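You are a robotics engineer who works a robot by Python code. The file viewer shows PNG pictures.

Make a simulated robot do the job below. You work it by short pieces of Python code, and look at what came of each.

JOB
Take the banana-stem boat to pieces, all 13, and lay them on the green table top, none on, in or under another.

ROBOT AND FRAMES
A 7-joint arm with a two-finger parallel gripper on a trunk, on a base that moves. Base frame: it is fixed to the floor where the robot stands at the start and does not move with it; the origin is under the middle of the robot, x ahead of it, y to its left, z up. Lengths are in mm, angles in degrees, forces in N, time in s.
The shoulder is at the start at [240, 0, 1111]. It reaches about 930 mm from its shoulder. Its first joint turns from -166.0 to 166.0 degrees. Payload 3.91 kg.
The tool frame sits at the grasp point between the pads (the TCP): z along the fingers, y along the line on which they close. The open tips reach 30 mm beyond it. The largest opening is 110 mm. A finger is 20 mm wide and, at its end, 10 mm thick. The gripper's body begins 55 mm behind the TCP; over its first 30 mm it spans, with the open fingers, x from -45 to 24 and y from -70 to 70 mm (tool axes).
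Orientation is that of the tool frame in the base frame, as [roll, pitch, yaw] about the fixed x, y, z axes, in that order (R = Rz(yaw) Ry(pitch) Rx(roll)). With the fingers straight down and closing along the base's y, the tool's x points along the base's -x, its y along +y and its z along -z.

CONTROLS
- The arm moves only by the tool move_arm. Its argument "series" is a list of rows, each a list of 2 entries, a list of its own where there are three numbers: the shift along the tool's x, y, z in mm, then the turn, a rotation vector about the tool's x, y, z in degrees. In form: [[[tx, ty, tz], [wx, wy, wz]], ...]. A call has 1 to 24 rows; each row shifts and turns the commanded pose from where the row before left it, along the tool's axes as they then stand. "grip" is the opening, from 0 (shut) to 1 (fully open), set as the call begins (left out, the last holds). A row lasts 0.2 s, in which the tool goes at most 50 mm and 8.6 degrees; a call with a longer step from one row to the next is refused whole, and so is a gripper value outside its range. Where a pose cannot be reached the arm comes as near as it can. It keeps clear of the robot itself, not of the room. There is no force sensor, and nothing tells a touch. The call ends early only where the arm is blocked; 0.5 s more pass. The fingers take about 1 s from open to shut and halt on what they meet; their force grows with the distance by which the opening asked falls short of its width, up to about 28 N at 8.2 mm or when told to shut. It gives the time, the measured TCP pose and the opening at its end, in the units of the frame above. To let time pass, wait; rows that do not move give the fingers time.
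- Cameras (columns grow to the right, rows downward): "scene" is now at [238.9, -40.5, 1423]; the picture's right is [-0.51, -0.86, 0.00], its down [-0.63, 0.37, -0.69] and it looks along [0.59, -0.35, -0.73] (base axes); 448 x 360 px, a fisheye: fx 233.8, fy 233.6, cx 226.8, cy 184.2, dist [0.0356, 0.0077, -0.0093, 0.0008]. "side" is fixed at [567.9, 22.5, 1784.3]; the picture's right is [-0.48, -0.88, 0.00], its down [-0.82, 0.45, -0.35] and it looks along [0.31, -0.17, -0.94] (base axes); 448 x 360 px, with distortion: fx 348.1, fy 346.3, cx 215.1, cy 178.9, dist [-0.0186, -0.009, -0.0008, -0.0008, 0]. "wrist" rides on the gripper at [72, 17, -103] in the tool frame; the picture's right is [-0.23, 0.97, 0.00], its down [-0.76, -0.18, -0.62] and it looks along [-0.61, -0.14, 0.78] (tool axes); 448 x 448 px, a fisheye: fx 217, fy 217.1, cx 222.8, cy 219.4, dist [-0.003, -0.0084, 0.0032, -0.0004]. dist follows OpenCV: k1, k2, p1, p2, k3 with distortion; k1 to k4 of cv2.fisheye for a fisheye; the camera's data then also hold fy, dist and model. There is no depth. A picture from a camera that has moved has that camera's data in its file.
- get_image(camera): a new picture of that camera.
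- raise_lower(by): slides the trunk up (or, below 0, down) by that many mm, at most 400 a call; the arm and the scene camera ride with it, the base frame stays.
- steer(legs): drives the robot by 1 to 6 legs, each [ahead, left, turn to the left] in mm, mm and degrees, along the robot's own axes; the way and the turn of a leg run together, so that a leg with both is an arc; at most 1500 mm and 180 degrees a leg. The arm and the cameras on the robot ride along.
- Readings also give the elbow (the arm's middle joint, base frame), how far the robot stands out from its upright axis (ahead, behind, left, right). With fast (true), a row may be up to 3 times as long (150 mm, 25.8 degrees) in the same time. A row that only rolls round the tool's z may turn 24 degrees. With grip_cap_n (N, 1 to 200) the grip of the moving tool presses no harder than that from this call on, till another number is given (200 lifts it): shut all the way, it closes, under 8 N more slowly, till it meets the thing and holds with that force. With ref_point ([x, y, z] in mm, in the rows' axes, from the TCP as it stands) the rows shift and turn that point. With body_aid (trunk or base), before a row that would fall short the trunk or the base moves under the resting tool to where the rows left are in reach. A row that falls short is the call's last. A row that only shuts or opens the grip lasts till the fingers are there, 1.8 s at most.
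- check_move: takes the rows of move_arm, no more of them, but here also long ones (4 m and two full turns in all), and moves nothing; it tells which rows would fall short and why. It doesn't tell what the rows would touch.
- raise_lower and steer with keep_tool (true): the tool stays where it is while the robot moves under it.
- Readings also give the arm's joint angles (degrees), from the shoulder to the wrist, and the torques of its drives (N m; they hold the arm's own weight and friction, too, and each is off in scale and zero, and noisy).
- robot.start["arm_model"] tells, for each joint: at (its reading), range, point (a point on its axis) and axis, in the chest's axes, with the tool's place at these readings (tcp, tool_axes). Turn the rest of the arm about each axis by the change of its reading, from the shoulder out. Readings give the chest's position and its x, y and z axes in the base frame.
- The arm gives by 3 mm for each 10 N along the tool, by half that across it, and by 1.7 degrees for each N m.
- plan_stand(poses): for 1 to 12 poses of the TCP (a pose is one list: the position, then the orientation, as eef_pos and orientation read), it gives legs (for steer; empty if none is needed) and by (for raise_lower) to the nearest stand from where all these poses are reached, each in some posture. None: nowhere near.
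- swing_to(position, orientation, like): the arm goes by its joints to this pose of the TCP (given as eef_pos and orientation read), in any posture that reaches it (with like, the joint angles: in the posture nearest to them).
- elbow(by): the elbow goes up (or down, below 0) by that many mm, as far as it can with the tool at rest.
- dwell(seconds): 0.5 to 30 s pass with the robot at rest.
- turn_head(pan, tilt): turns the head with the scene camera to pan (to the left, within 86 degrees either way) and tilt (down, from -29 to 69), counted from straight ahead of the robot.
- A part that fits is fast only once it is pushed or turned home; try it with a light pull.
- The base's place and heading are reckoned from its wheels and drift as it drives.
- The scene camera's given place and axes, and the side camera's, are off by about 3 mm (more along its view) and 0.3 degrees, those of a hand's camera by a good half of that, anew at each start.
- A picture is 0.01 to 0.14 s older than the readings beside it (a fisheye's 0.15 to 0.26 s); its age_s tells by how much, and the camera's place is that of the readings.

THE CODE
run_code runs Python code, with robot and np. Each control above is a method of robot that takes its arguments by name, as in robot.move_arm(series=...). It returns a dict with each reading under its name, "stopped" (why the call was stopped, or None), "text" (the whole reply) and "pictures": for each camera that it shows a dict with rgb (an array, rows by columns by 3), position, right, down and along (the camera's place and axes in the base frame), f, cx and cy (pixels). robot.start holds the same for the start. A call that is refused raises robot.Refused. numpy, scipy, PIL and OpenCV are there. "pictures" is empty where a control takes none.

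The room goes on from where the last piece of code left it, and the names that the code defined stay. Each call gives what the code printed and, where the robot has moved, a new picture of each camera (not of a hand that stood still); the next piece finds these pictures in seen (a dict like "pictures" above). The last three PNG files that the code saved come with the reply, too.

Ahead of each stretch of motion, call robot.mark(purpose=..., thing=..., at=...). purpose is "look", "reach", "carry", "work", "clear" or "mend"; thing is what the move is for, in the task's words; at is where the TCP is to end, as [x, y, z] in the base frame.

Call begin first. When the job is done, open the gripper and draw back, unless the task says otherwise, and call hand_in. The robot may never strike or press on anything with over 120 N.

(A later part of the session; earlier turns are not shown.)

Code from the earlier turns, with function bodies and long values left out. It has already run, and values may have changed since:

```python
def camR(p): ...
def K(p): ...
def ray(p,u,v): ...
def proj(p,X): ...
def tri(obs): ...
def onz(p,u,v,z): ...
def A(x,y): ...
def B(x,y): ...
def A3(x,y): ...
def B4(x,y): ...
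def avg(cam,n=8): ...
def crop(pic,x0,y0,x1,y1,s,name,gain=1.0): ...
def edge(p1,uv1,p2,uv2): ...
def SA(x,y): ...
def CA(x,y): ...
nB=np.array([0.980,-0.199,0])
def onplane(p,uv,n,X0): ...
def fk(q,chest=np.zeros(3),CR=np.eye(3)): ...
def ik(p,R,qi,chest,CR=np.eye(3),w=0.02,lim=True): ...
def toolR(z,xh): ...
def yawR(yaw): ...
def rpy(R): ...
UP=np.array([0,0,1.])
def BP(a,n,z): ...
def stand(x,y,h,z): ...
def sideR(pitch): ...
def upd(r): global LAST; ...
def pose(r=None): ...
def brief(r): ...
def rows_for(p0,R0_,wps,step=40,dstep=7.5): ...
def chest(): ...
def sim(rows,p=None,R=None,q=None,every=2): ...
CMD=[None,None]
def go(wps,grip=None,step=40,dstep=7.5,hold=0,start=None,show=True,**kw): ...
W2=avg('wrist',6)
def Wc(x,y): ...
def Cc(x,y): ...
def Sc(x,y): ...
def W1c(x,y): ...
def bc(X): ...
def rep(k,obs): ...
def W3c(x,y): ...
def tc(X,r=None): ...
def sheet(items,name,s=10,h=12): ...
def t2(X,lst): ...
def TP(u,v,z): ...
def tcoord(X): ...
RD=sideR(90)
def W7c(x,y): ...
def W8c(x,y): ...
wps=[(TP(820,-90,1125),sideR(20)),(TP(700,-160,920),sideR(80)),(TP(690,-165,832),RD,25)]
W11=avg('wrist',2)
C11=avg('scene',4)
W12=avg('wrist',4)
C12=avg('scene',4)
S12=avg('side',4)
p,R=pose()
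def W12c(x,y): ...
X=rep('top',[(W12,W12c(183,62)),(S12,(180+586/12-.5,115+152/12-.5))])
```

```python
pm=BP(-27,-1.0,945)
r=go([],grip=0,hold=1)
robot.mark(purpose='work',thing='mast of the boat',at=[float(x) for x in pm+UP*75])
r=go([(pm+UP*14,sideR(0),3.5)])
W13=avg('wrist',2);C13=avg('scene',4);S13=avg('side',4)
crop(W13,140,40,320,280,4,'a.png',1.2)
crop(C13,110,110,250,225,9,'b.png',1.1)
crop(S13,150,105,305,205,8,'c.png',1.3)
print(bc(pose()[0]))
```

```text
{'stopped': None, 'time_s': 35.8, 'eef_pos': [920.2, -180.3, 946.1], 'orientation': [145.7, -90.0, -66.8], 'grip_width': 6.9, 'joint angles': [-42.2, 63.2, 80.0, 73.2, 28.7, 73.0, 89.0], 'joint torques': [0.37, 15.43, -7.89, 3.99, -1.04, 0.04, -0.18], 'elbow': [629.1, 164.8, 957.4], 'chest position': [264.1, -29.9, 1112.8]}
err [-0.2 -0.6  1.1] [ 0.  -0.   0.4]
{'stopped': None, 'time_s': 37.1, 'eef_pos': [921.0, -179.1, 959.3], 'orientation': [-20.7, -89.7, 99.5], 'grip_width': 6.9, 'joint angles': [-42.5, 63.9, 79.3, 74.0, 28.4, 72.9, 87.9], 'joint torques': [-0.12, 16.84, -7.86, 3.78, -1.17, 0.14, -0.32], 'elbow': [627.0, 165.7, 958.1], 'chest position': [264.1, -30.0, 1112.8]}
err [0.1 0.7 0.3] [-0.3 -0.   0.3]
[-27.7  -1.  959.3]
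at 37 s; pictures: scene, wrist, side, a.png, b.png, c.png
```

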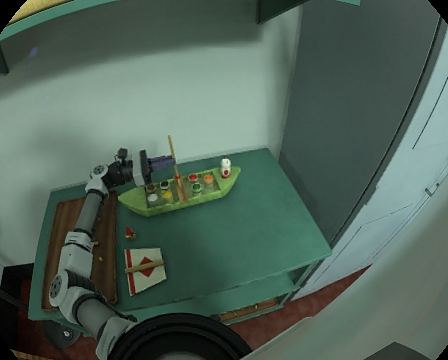

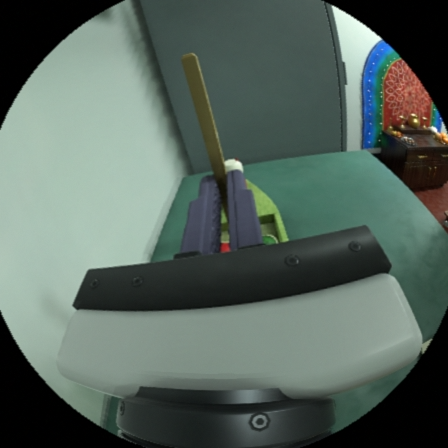

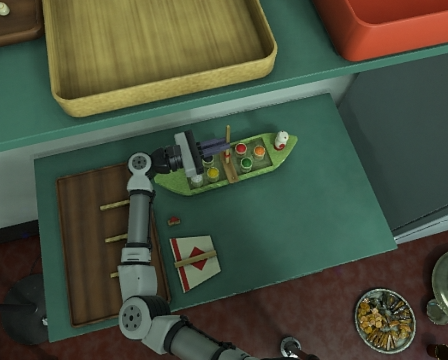

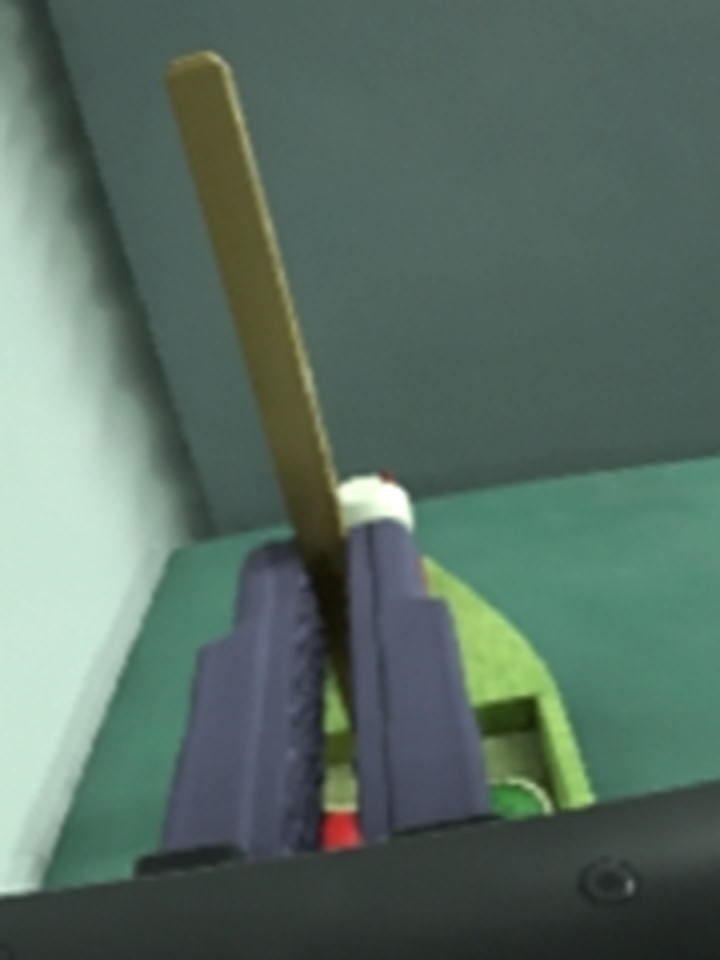

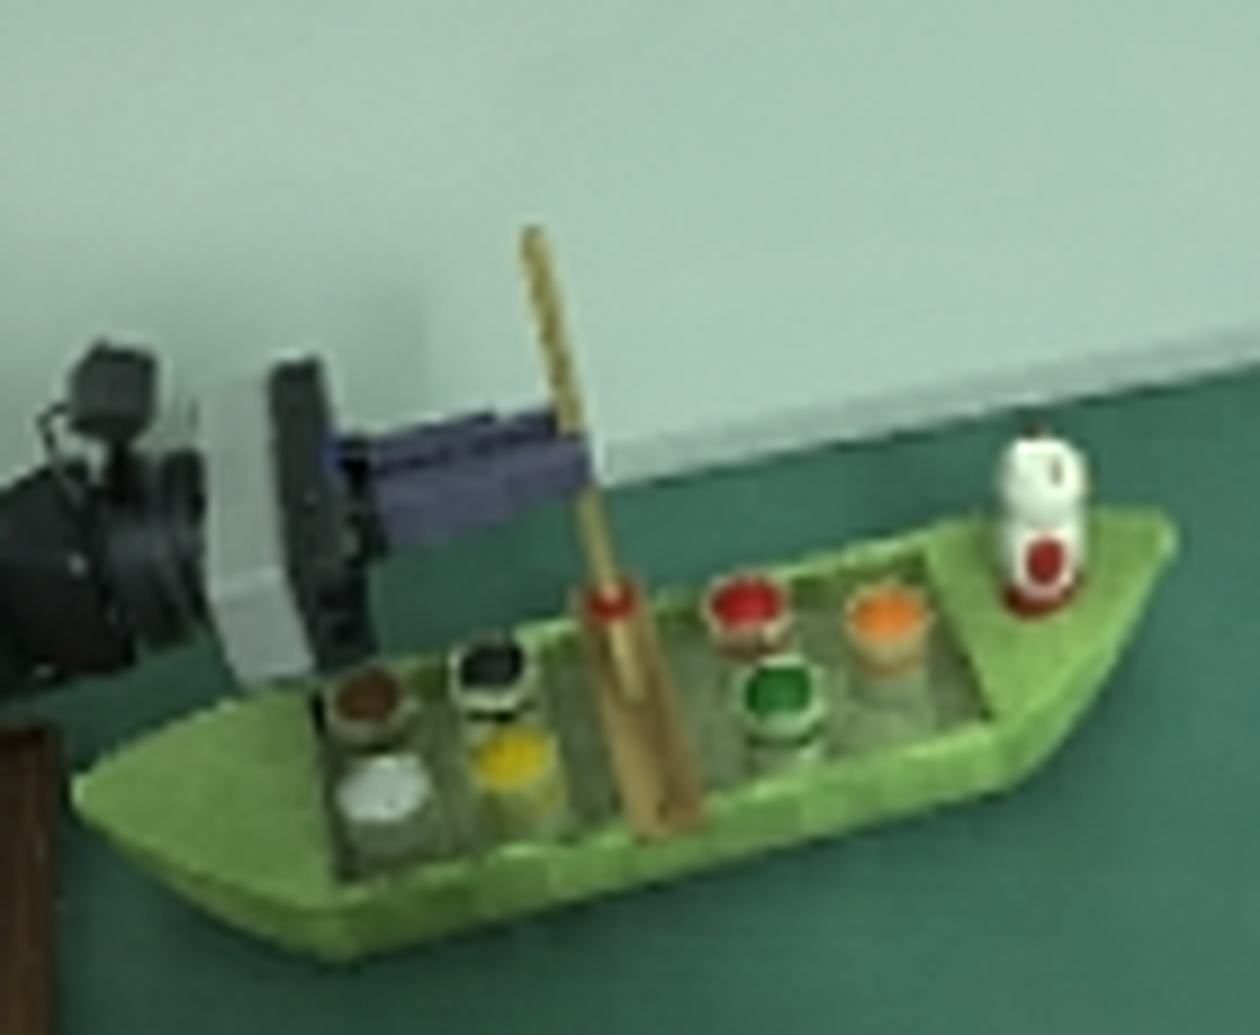

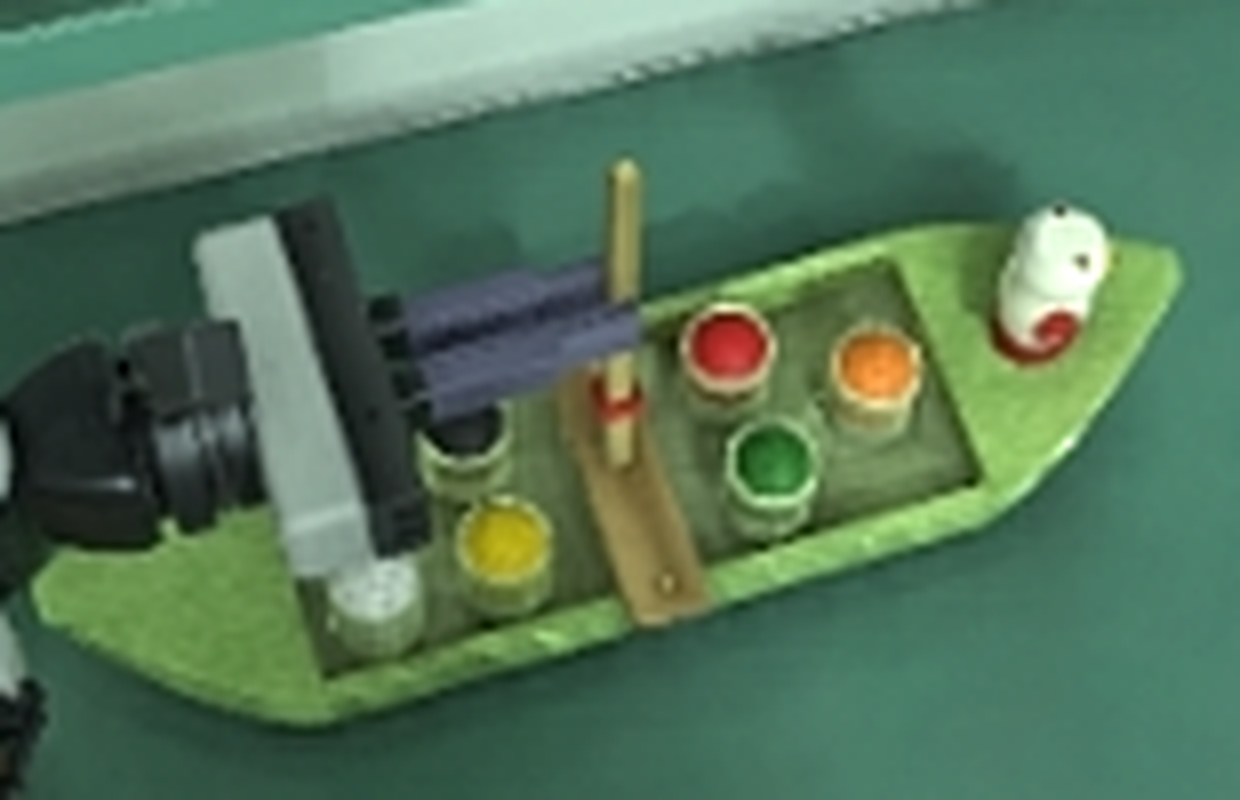

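```python
r=go([(pm+UP*54,sideR(0),8),(pm+UP*90,sideR(0),18)])
C14=avg('scene',4);S14=avg('side',4)
crop(C14,110,100,250,225,8,'b.png',1.1)
crop(S14,150,105,305,205,8,'c.png',1.3)
wps=[(TP(800,-30,1030),sideR(25)),(TP(650,95,900),sideR(85)),(TP(640,110,830),RD,25)]
rows=rows_for(*CMD,wps);print(len(rows));sim(rows);print(robot.check_move(series=rows)['text'])
```

```text
{'stopped': None, 'time_s': 39.0, 'eef_pos': [921.5, -179.6, 1036.1], 'orientation': [77.2, -89.9, 1.5], 'grip_width': 6.9, 'joint angles': [-43.0, 70.0, 76.6, 78.3, 25.5, 70.3, 81.1], 'joint torques': [-0.05, 15.8, -8.48, 3.51, -1.13, -0.26, -0.14], 'elbow': [635.4, 181.2, 998.0], 'chest position': [264.1, -29.9, 1112.8]}
err [0.6 0.2 1.1] [-0.   0.1  0.2]
16
1 [ 852.5 -173.3 1033.7] q [-53.4  75.9  82.3  96.6  32.2  63.6  73.1] e 0.0 elb [ 600.2  231.4 1029.5] wr [ 891.8   23.  1078. ]
3 [ 783.5 -167.  1031.3] q [-61.5  84.4  85.5 112.6  37.9  58.5  64.6] e 0.0 elb [ 565.3  269.2 1080.7] wr [ 820.1   15.2 1117.9]
5 [ 744.4 -185.9 1002.5] q [-61.   94.2  89.7 121.7  45.7  52.1  55.8] e 0.0 elb [ 568.4  267.7 1139.3] wr [ 776.2  -28.2 1129.6]
7 [ 705.3 -204.8  973.7] q [-56.7 106.   93.9 129.6  53.9  45.7  43.4] e 0.0 elb [ 583.1  241.6 1209.5] wr [ 730.5  -80.1 1134.5]
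9 [ 666.2 -223.7  944.9] q [-47.2 118.5  99.1 135.5  62.5  40.9  26.7] e 0.0 elb [ 605.7  181.4 1280. ] wr [ 683.5 -138.7 1130.6]
11 [ 627.1 -242.6  916.1] q [-32.6 124.  103.9 138.4  73.1  45.    5.5] e 0.0 elb [ 637.5  105.7 1307.1] wr [ 635.6 -201.9 1116.8]
13 [ 603.1 -256.1  878.3] q [-19.2 122.2 111.  137.9  81.   49.9  -8.2] e 0.0 elb [ 668.7   42.6 1294. ] wr [ 605.8 -244.4 1083. ]
15 [ 594.1 -264.2  831.7] q [-10.6 117.3 119.  135.6  88.9  51.  -16. ] e 0.0 elb [ 691.9    1.  1262.6] wr [ 594.5 -264.2 1036.7]
every row is in reach
at 39 s; pictures: scene, wrist, side, b.png, c.png
```

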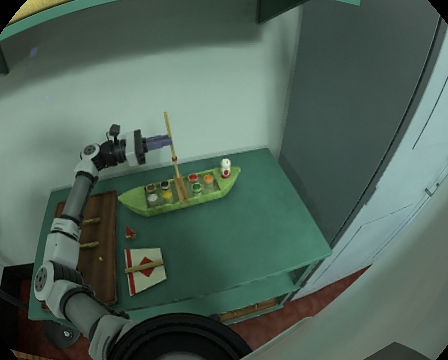

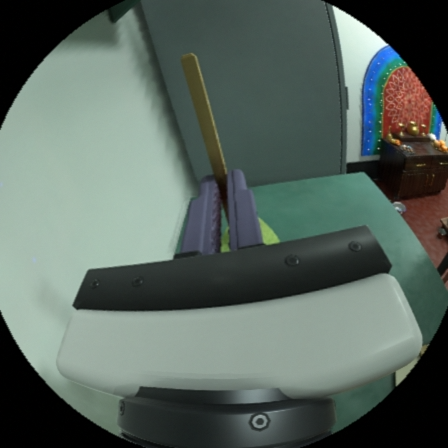

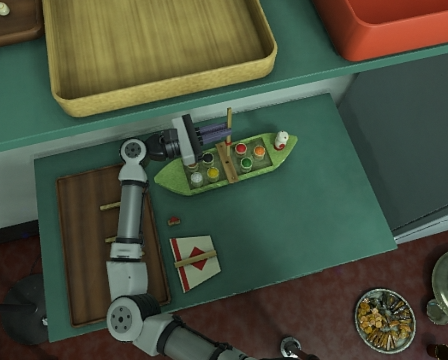

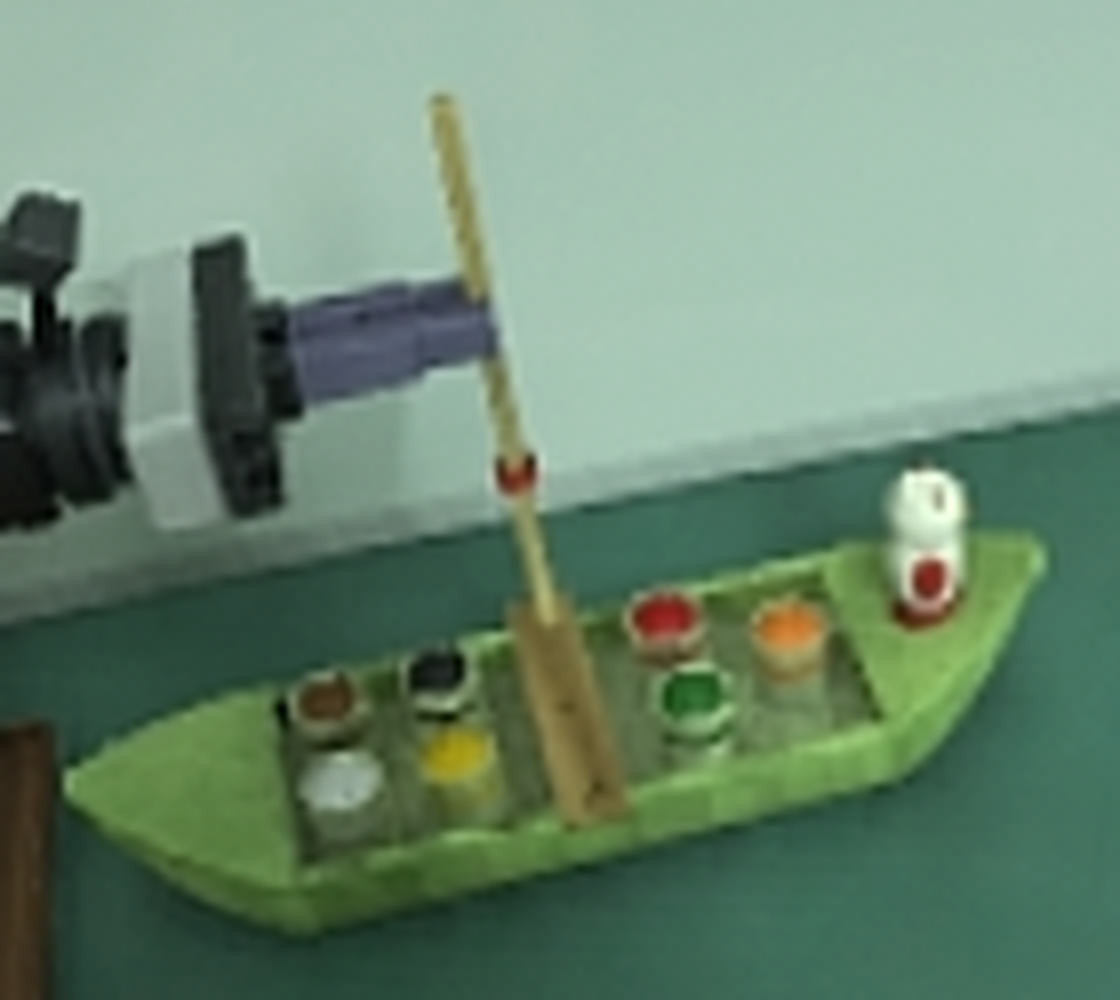

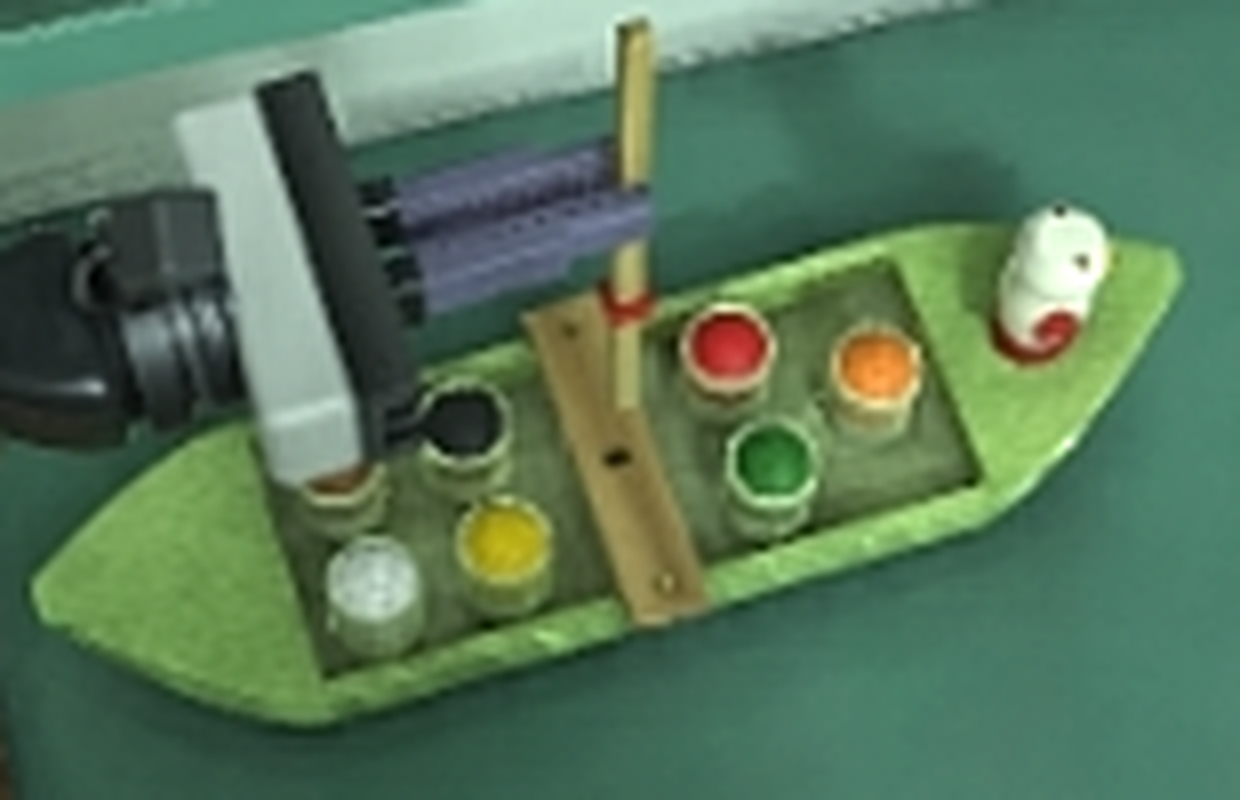

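```python
X=rep('foot',[(C14,(110+548/8-.5,100+622/8-.5)),(S14,(150+628/8-.5,105+405/8-.5))]);print(tc(X))
X=rep('collar',[(C14,(110+516/8-.5,100+472/8-.5)),(S14,(150+628/8-.5,105+304/8-.5))]);print(tc(X))
robot.mark(purpose='carry',thing='mast of the boat',at=[float(x) for x in TP(650,95,817)])
wps=[(TP(810,-30,1030),sideR(22)),(TP(660,85,895),sideR(85)),(TP(650,95,828),RD,25),(TP(650,95,817),RD,4)]
r=go(wps)
W15=avg('wrist',2);C15=avg('scene',4);S15=avg('side',4)
crop(W15,100,20,360,280,4,'a.png',1.4)
crop(S15,140,105,400,320,4,'b.png',1.2)
```

```text
foot           [ 910.2 -205.1  886.8] boat [ -0.2  -6.4 886.8] [0.6 0.7]
[-149.3    5.8   27.1]
collar         [ 911.4 -203.7  967. ] boat [ -1.8  -5.5 967. ] [0.3 0.3]
[-69.1   5.   25.6]
{'stopped': None, 'time_s': 43.2, 'eef_pos': [606.3, -253.3, 816.4], 'orientation': [-180.0, -0.1, -101.2], 'grip_width': 6.9, 'joint angles': [-19.2, 102.9, 112.7, 135.0, 97.0, 64.9, -13.5], 'joint torques': [0.28, 10.96, -6.42, 0.97, 0.06, 0.03, -0.16], 'elbow': [709.4, 57.2, 1178.1], 'chest position': [265.6, -30.3, 1110.0]}
err [-0.6 -2.  -0.6] [-0.1  0.   0.3]
at 43 s; pictures: scene, wrist, side, a.png, b.png
```

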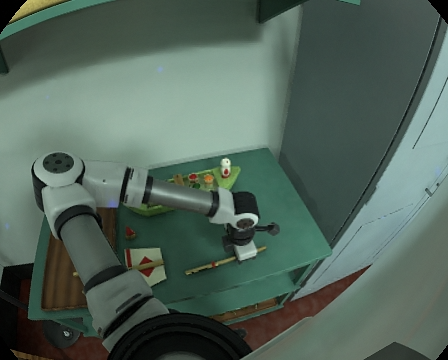

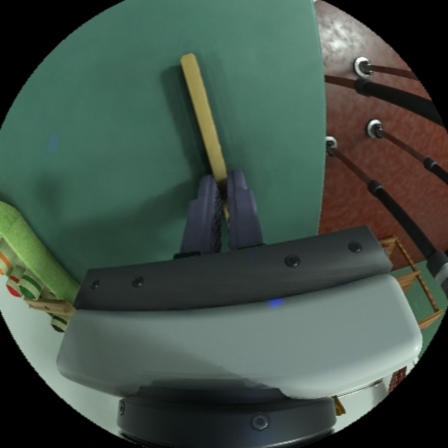

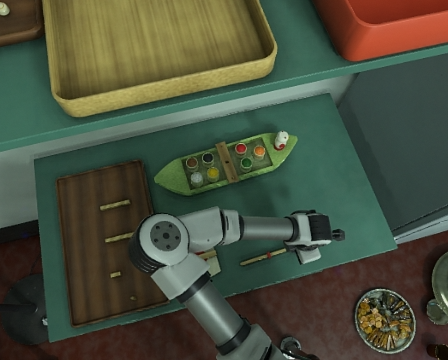

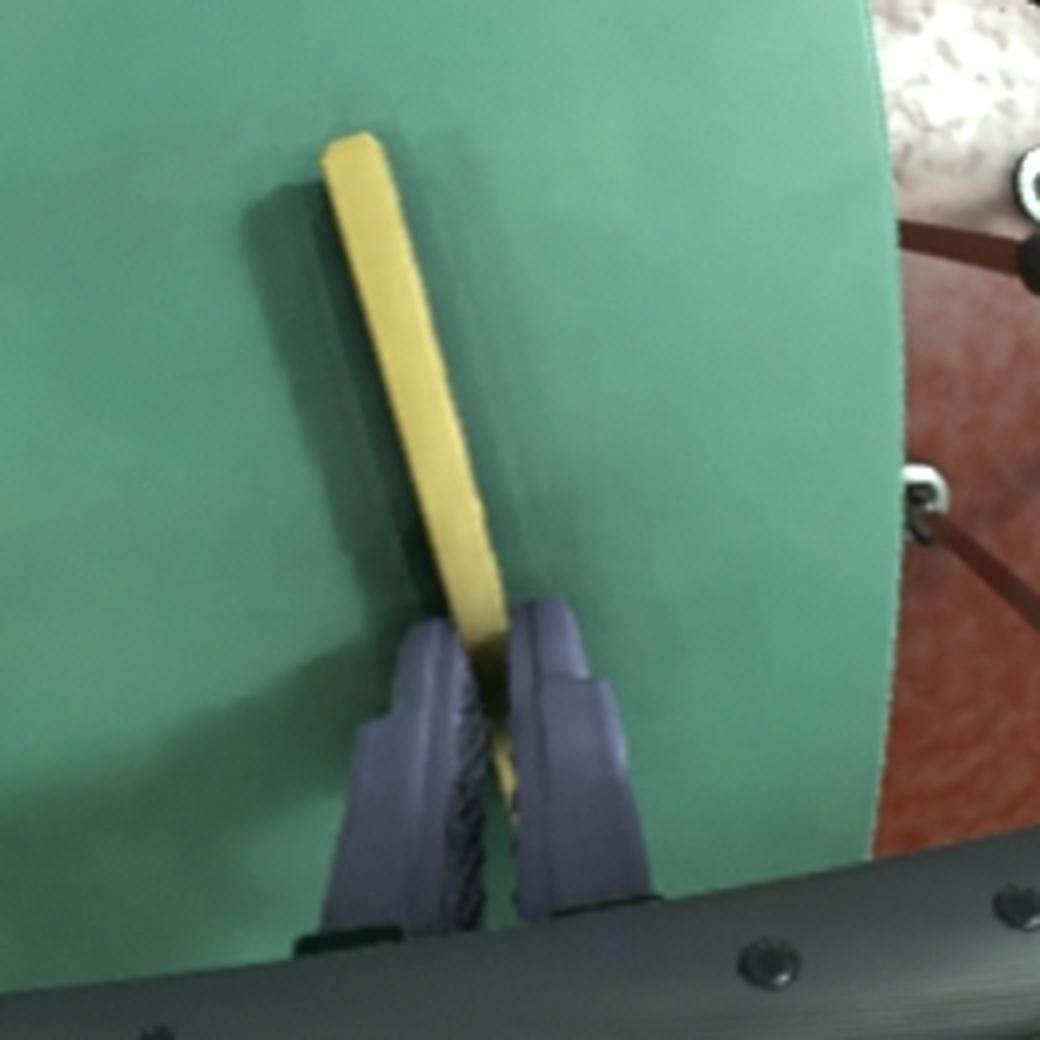

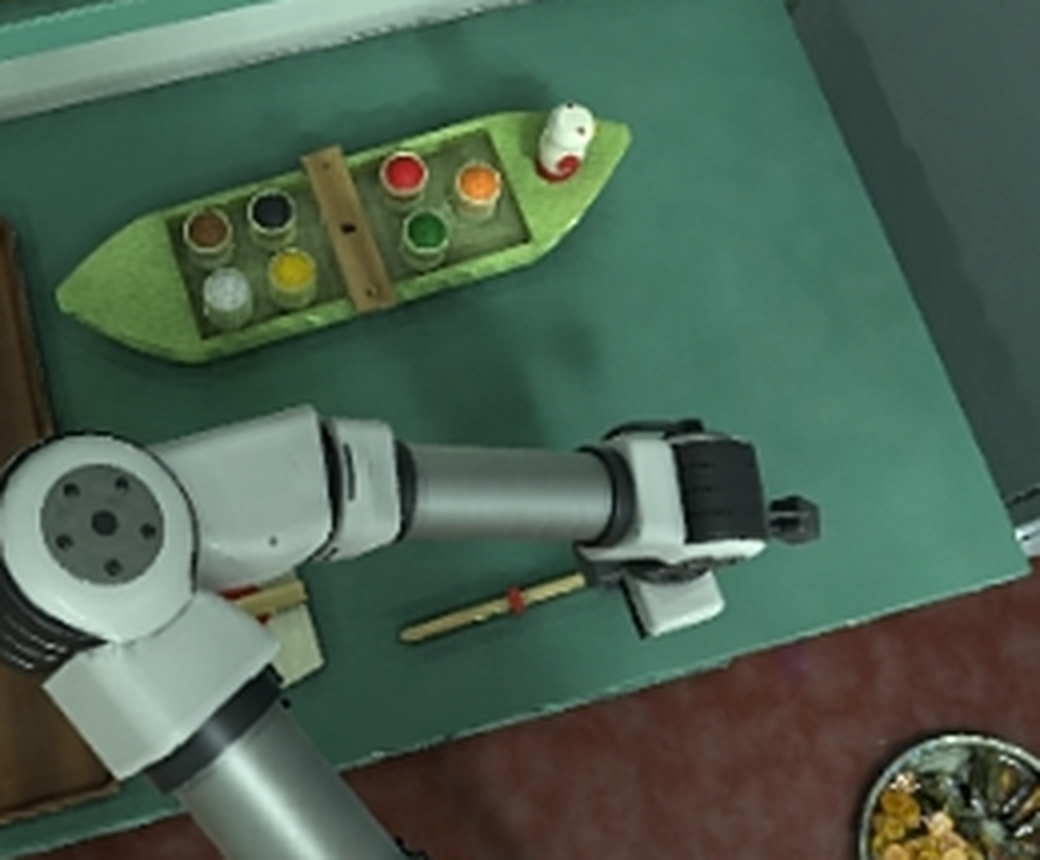

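```python
robot.mark(purpose='clear',thing='mast of the boat',at=[float(x) for x in TP(652,95,850)])
r=go([(TP(650,95,816),RD)],grip=0.38,hold=2)
RT=toolR(-UP,-nB)
robot.mark(purpose='reach',thing='thwart of the boat',at=[float(x) for x in BP(0,-1,855)])
wps=[(TP(652,95,850),RD,17),(TP(780,40,930),yawR(213),40,8),(BP(0,-1,915),RT,40,8)]
rows=rows_for(*CMD,wps);print(len(rows),robot.check_move(series=rows)['text'])
r=go(wps)
W16=avg('wrist',6);C16=avg('scene',4);S16=avg('side',4)
crop(W16,60,110,360,270,5,'a.png',1.3)
print(bc(pose()[0]))
```

```text
{'stopped': None, 'time_s': 44.5, 'eef_pos': [606.3, -253.4, 816.4], 'orientation': [-180.0, -0.1, -101.2], 'grip_width': 41.8, 'joint angles': [-19.1, 102.9, 112.7, 135.0, 97.0, 64.9, -13.5], 'joint torques': [0.11, 11.41, -6.57, 0.84, -0.03, -0.1, -0.1], 'elbow': [708.5, 56.4, 1177.0], 'chest position': [265.6, -30.3, 1110.0]}
err [-0.6 -2.1  0.4] [-0.1  0.   0.3]
15 every row is in reach
{'stopped': None, 'time_s': 48.1, 'eef_pos': [916.7, -205.1, 915.7], 'orientation': [-179.8, -0.2, 168.6], 'grip_width': 41.8, 'joint angles': [-23.9, 99.1, 98.6, 84.6, 79.7, 82.4, 132.3], 'joint torques': [-0.44, 17.2, -8.21, -0.84, 0.04, -0.11, -0.15], 'elbow': [703.9, 81.9, 1163.2], 'chest position': [265.5, -30.3, 1110.0]}
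err [1.2 1.2 0.7] [-0.2  0.2  0.1]
[ -1.4  -0.1 915.7]
at 48 s; pictures: scene, wrist, side, a.png
```

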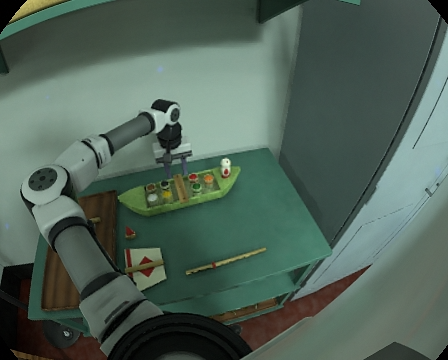

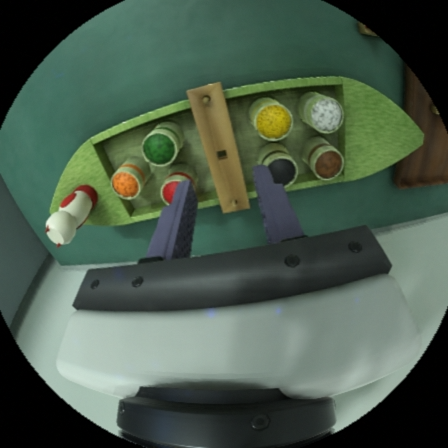

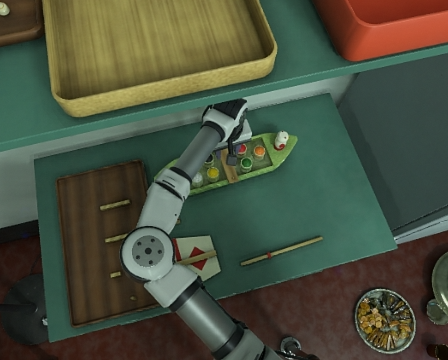

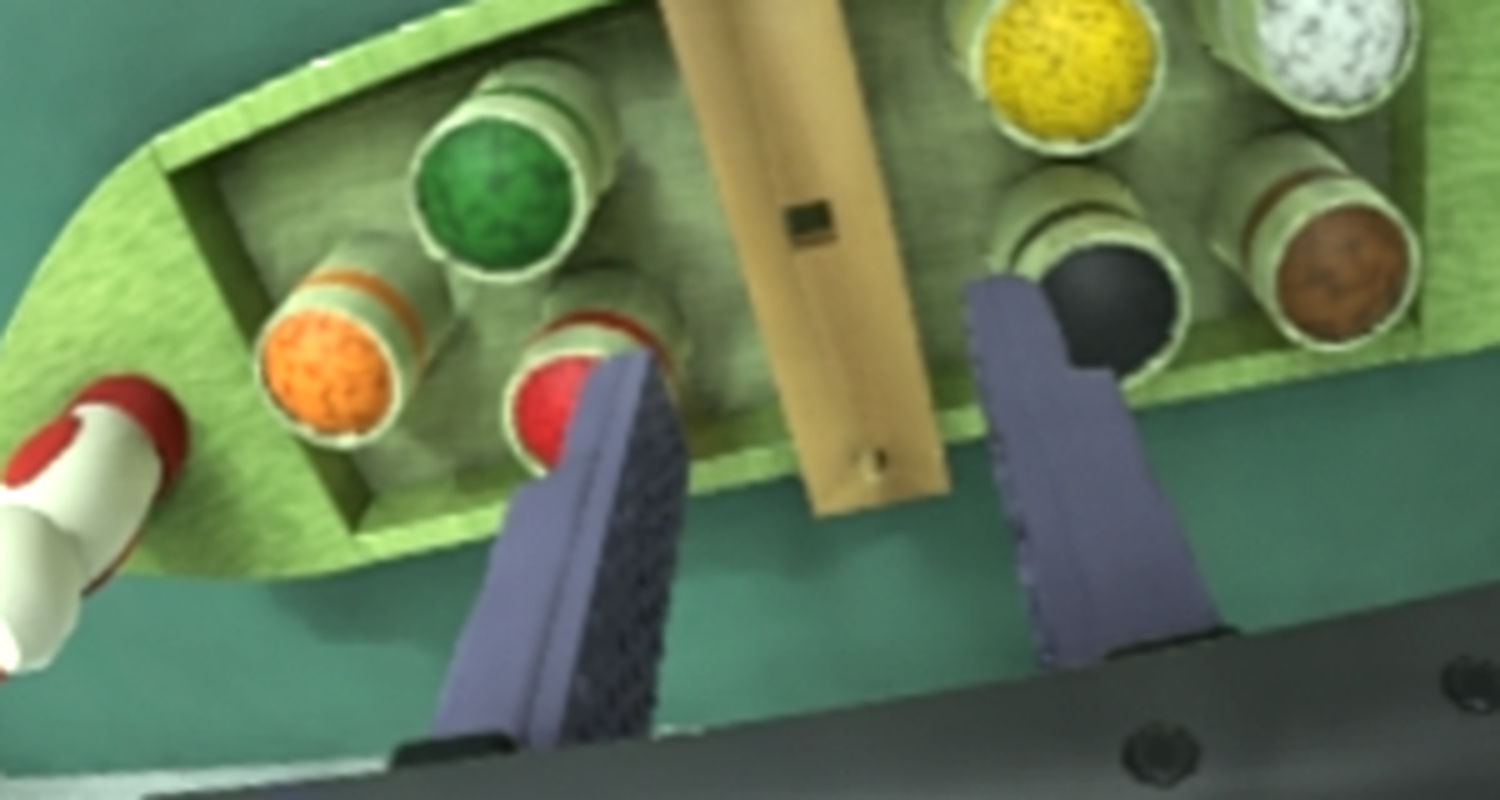

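```python
crop(W16,180,70,360,220,7,'a.png',1.3)
crop(W16,40,110,210,255,7,'b.png',1.3)
crop(S15,175,125,300,195,10,'c.png',1.3)
```

```text
at 48 s; pictures: a.png, b.png, c.png
```

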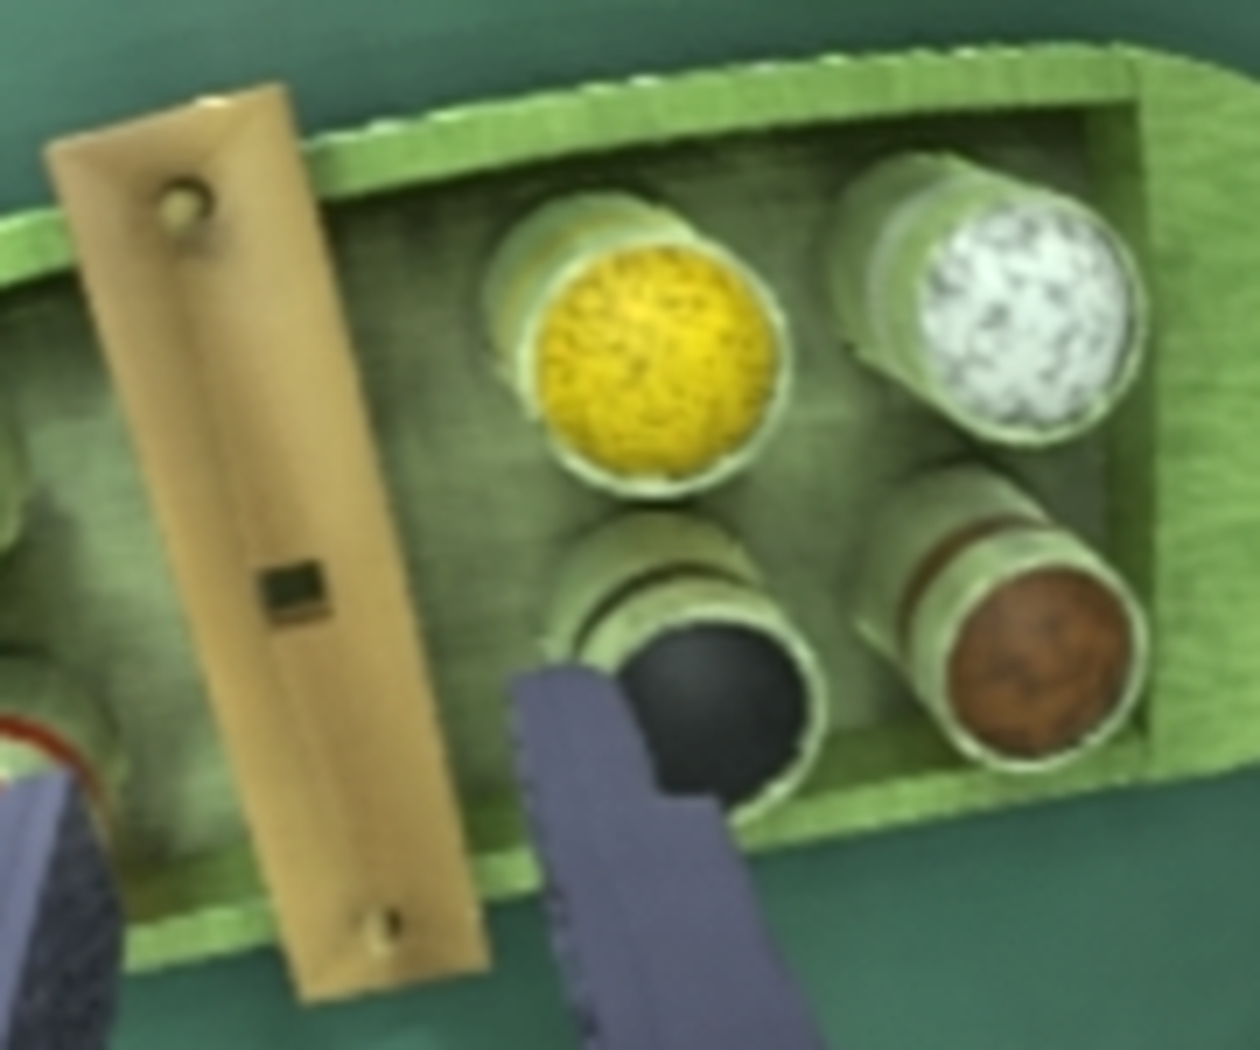

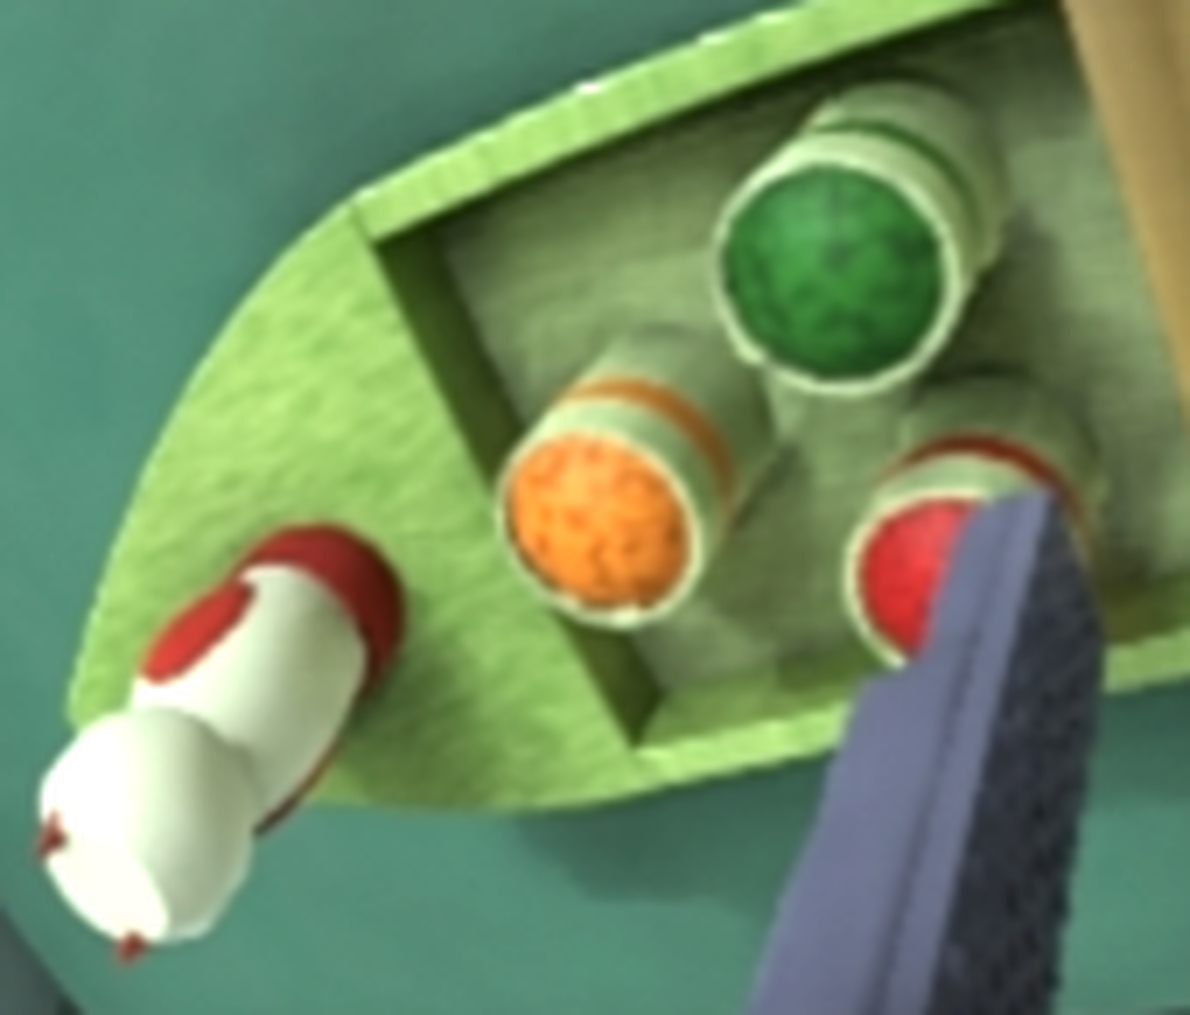

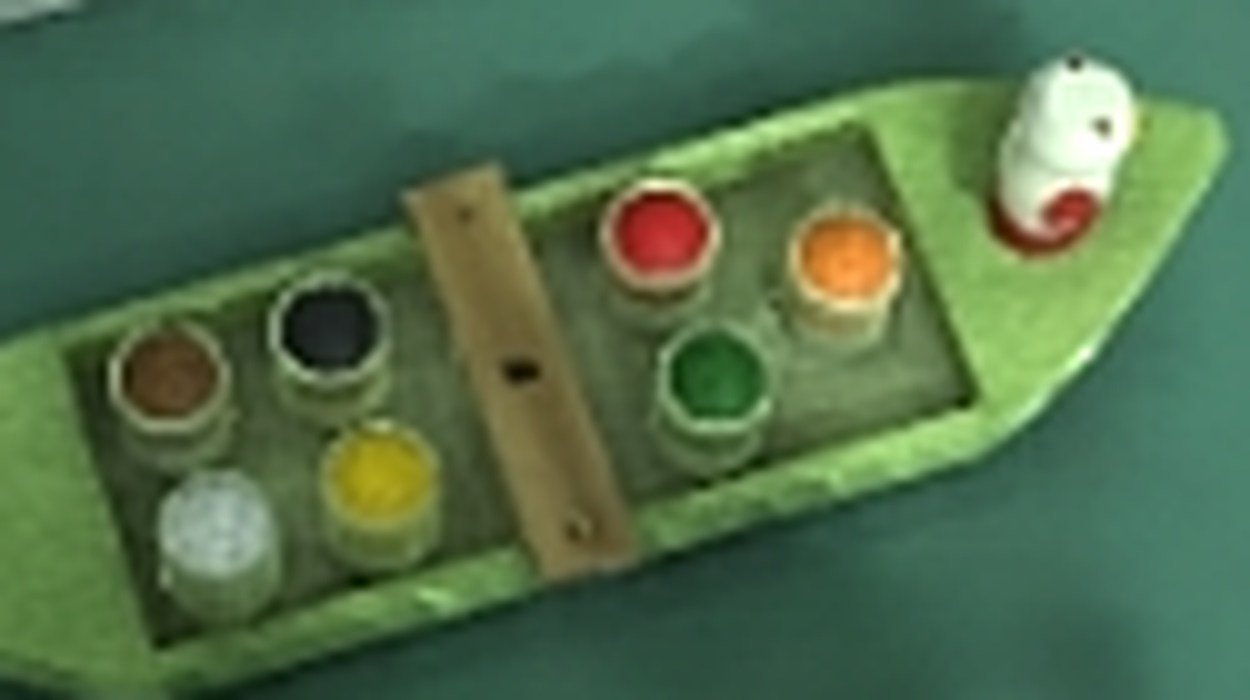

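```python
def Wa(x,y): return (180+x/7-.5,70+y/7-.5)
def Wb(x,y): return (40+x/7-.5,110+y/7-.5)
def S15c(x,y): return (175+x/10-.5,125+y/10-.5)
def C14c(x,y): return (110+x/8-.5,100+y/8-.5)
rep('thw N bow',[(W16,Wa(45,150)),(S15,S15c(637,560)),(C14,C14c(628,812))])
rep('thw N stern',[(W16,Wa(286,82)),(S15,S15c(545,580)),(C14,C14c(567,824))])
rep('thw F bow',[(W16,Wa(302,1003)),(S15,S15c(497,162))])
rep('thw F stern',[(W16,Wa(492,968)),(S15,S15c(403,195)),(W2,Wc(310,1075))])
rep('thw F stern',[(W16,Wa(492,968)),(W2,Wc(310,1075))])
rep('thw F bow',[(W16,Wa(302,1003)),(W2,Wc(288,945))])
rep('hole',[(W16,Wa(295,594)),(W2,Wc(608,935))])
rep('hole',[(W16,Wa(295,594)),(S15,S15c(520,370)),(C14,C14c(568,707))])
rep('hold NL',[(W16,Wa(1138,100)),(S15,S15c(153,650)),(C14,C14c(302,862))])
rep('hold FL',[(W16,Wa(1150,738)),(S15,S15c(64,348)),(C14,C14c(278,702))])
rep('hold NR',[(W16,Wb(372,243)),(S15,S15c(978,403)),(C14,C14c(884,718))])
rep('hold FR',[(W16,Wb(637,747)),(S15,S15c(868,122)),(C14,C14c(826,578))])
rep('yellow',[(W16,Wa(658,365)),(W2,Wc(781,1143))])
rep('black',[(W16,Wa(712,718)),(W2,Wc(527,1190))])
rims={'yellow':(Wa,[(657,229),(792,360),(655,498),(522,365)],(381,477)),
'white':(Wa,[(1020,190),(1145,315),(1030,447),(908,320)],(217,522)),
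'brown':(Wa,[(1060,550),(1146,645),(1025,772),(935,680)],(169,377)),
'black':(Wa,[(700,605),(828,705),(640,630),(770,815)],(328,328)),
'green':(Wb,[(828,148),(960,280),(835,397),(712,265)],(714,378)),
'orange':(Wb,[(580,420),(705,545),(620,628),(496,510)],(845,258)),
'red':(Wb,[(950,483),(843,575),(895,665),(880,503)],(660,232))}
def circ(Pn):
    Pn=np.array(Pn);A_=np.c_[2*Pn,np.ones(len(Pn))];s=np.linalg.lstsq(A_,(Pn**2).sum(1),rcond=None)[0];return s[:2],np.sqrt(s[2]+s[:2]@s[:2])
for k,(f,uvs,s) in rims.items():
    out=[]
    for z in (840,843,846):
        c,rr=circ([bc(onz(W16,*f(*uv),z))[:2] for uv in uvs]);out.append((c,round(2*rr,1)))
    print(k,out,'side',bc(onz(S15,*S15c(*s),843))[:2])
```

```text
thw N bow      [ 847.3 -207.3  828.9] boat [ 14.5 -67.7 828.9] [3.1 0.2 1. ]
thw N stern    [ 853.  -180.   830.8] boat [-13.4 -67.5 830.8] [0.8 0.4 0.3]
thw F bow      [ 986.9 -239.8  814.1] boat [ 18.6  75.7 814.1] [0.1 0. ]
thw F stern    [ 983.8 -205.4  828.5] boat [-14.5  65.7 828.5] [0.4 0.3 0.2]
thw F stern    [ 983.4 -205.5  828.2] boat [-14.2  65.4 828.2] [0. 0.]
thw F bow      [ 979.4 -236.3  825.5] boat [ 16.7  67.6 825.5] [0.1 0.1]
hole           [ 915.6 -208.6  828.7] boat [  2.3  -0.5 828.7] [1.1 0.6]
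hole           [ 916.  -207.1  827.9] boat [  0.7  -0.4 827.9] [1.2 0.4 0.5]
hold NL        [890.9 -72.7 825.9] boat [-126.   -51.7  825.9] [3.  0.6 0.6]
hold FL        [990.3 -91.3 822.4] boat [-127.6   49.4  822.4] [1.6 0.4 0.4]
hold NR        [ 842.3 -322.8  825.2] boat [128.8 -49.6 825.2] [0.7 0.2 0.1]
hold FR        [ 942.4 -347.4  815.5] boat [132.9  53.5 815.5] [0.3 0.2 0.2]
yellow         [ 901.  -153.   837.3] boat [-49.4 -25.9 837.3] [0.3 0.2]
black          [ 949.1 -162.   839.3] boat [-50.1  23.1 839.3] [0. 0.]
yellow [(array([-48.9, -26.1]), np.float64(33.7)), (array([-48.4, -26.9]), np.float64(33.2)), (array([-47.8, -27.7]), np.float64(32.6))] side [-50.2 -26. ]
white [(array([-97.8, -26.5]), np.float64(33.9)), (array([-96.5, -27.3]), np.float64(33.3)), (array([-95.1, -28.1]), np.float64(32.8))] side [-99.7 -25.3]
brown [(array([-98.6,  22.4]), np.float64(33.6)), (array([-97.2,  20.8]), np.float64(33.0)), (array([-95.9,  19.2]), np.float64(32.5))] side [-100.4   23. ]
black [(array([-49.1,  23.8]), np.float64(34.8)), (array([-48.6,  22.2]), np.float64(34.2)), (array([-48. ,  20.6]), np.float64(33.6))] side [-51.1  24.3]
green [(array([ 53.6, -24.9]), np.float64(33.8)), (array([ 52.4, -25.7]), np.float64(33.3)), (array([ 51.2, -26.5]), np.float64(32.7))] side [ 52.7 -24.9]
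orange [(array([102.4,   0.2]), np.float64(34.3)), (array([100.5,  -1. ]), np.float64(33.8)), (array([98.5, -2.3]), np.float64(33.2))] side [102.9   0.5]
red [(array([53.1, 24. ]), np.float64(34.1)), (array([51.9, 22.4]), np.float64(33.5)), (array([50.8, 20.7]), np.float64(33.0))] side [52.9 25.1]
at 48 s; pictures: none, as the robot has not moved
```

```python
cs=np.array([bc(onz(W16,*Wa(*uv),828.5)) for uv in [(45,150),(286,82),(302,1003),(492,968)]]);print(cs,cs.mean(0))
pt=BP(1.0,-1,852)
r=go([(BP(1.0,-1,872),RT,22),(pt,RT,7)]);print(bc(pose()[0]))
W17=avg('wrist',3);crop(W17,130,80,320,270,5,'a.png',1.3)
cs=np.array([tc(onz(W17,u,v,828.5)) for u,v in [(200,150)]])
```

```text
[[ 17.2 -67.  828.5]
 [-12.9 -67.8 828.5]
 [ 16.   65.3 828.5]
 [-14.2  65.2 828.5]] [  1.5  -1.1 828.5]
{'stopped': None, 'time_s': 49.5, 'eef_pos': [916.5, -207.8, 853.6], 'orientation': [-179.8, -0.2, 168.6], 'grip_width': 41.8, 'joint angles': [-23.0, 94.3, 102.8, 84.0, 84.0, 77.7, 131.7], 'joint torques': [0.08, 16.83, -8.21, -0.53, 0.0, -0.06, -0.12], 'elbow': [710.6, 82.6, 1131.2], 'chest position': [265.6, -30.3, 1110.0]}
err [ 1.2 -0.5  1.6] [-0.2  0.2  0.1]
[  1.3   0.3 853.6]
at 50 s; pictures: scene, wrist, side, a.png
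```

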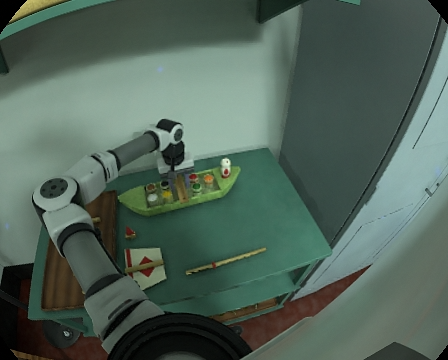

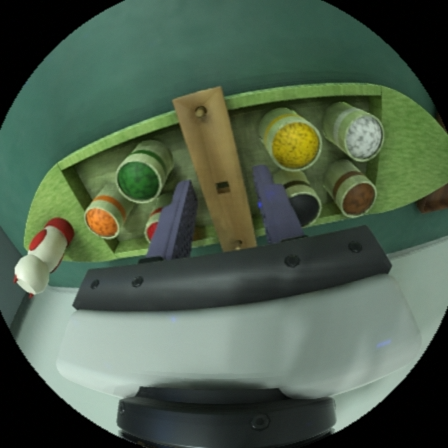

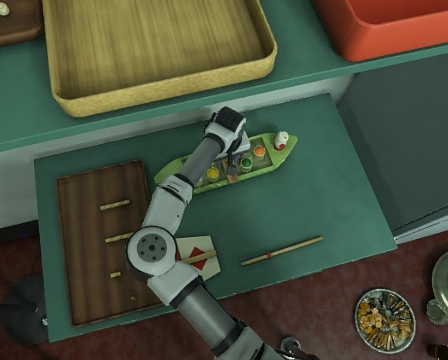

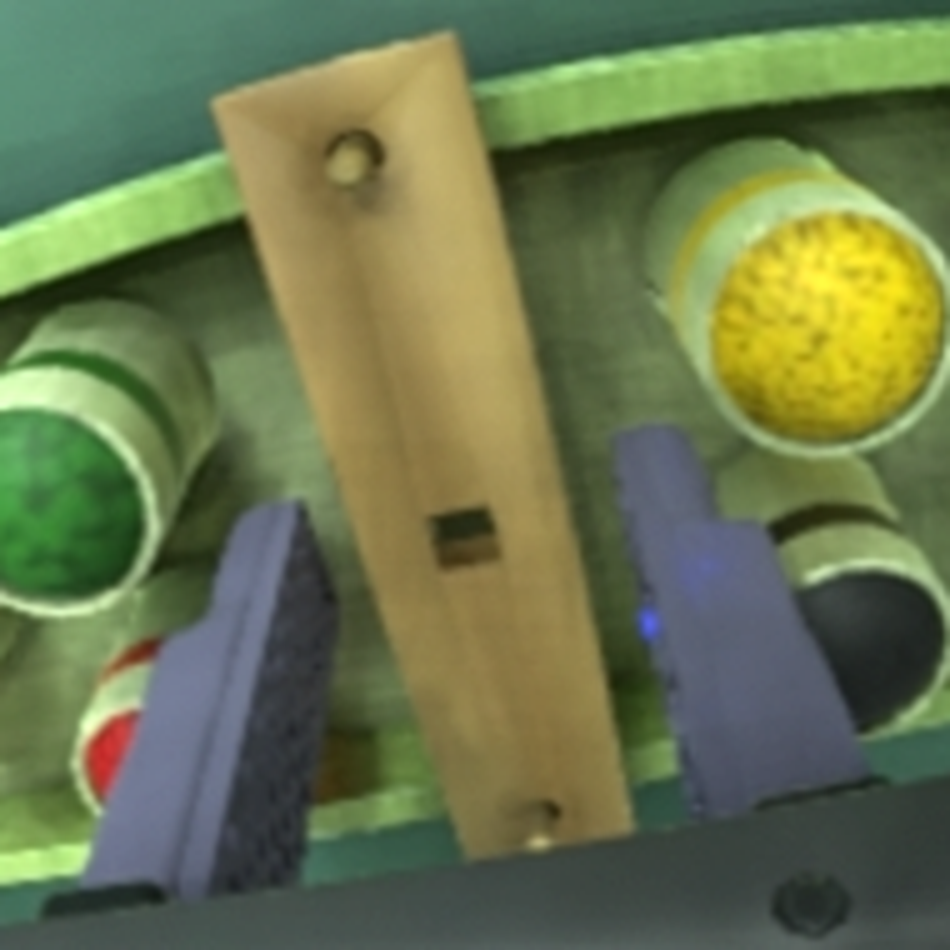

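```python
def W17c(x,y): return (130+x/5-.5,80+y/5-.5)
for a,b in [((256,567),(428,516)),((323,558),(491,505)),((331,619),(500,558)),((266,628),(439,570))]:
    X=rep('hole',[(W16,Wa(*a)),(W17,W17c(*b))]);print('   ',tc(X))
X=rep('hole',[(W2,Wc(608,935)),(W17,W17c(464,537))]);print('   ',tc(X))
Xa=onz(W17,*W17c(470,564),828.5);Xb=onplane(W17,W17c(466,538),nB,Xa);print(bc(Xa),bc(Xb))
for z in (826,828.5,831):
    print(z,[tc(onz(W17,*W17c(*uv),z)) for uv in [(211,103),(452,30),(350,540),(571,520)]])
```

```text
hole           [ 910.3 -210.4  826.8] boat [  5.   -5.3 826.8] [1.  1.4]
    [ 5.5 -3.6 26.8]
hole           [ 913.1 -202.1  825.5] boat [ -3.7  -4.2 825.5] [0.8 1. ]
    [ 4.4  5.1 28.1]
hole           [ 922.8 -205.   822.8] boat [ -2.7   5.8 822.8] [0.9 1.2]
    [-5.7  4.1 30.8]
hole           [ 919.6 -213.2  825.1] boat [  6.    4.3 825.1] [1.  1.4]
    [-4.2 -4.6 28.5]
hole           [ 915.6 -207.8  828.6] boat [  1.4  -0.6 828.6] [1.  2.6]
    [ 0.8 -0.  25. ]
[  0.1   2.6 828.5] [  0.7   2.6 821.1]
826 [array([ 65.5, -13.8,  27.9]), array([66.4, 15.2, 27.8]), array([  3.7, -14.3,  27.7]), array([-0.1, 15.9, 27.5])]
828.5 [array([ 65.6, -13.2,  25.4]), array([66.6, 15.3, 25.3]), array([  5. , -13.6,  25.2]), array([ 1.3, 16. , 25. ])]
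831 [array([ 65.8, -12.6,  22.9]), array([66.7, 15.3, 22.8]), array([  6.4, -13. ,  22.7]), array([ 2.7, 16. , 22.6])]
at 50 s; pictures: none, as the robot has not moved
```

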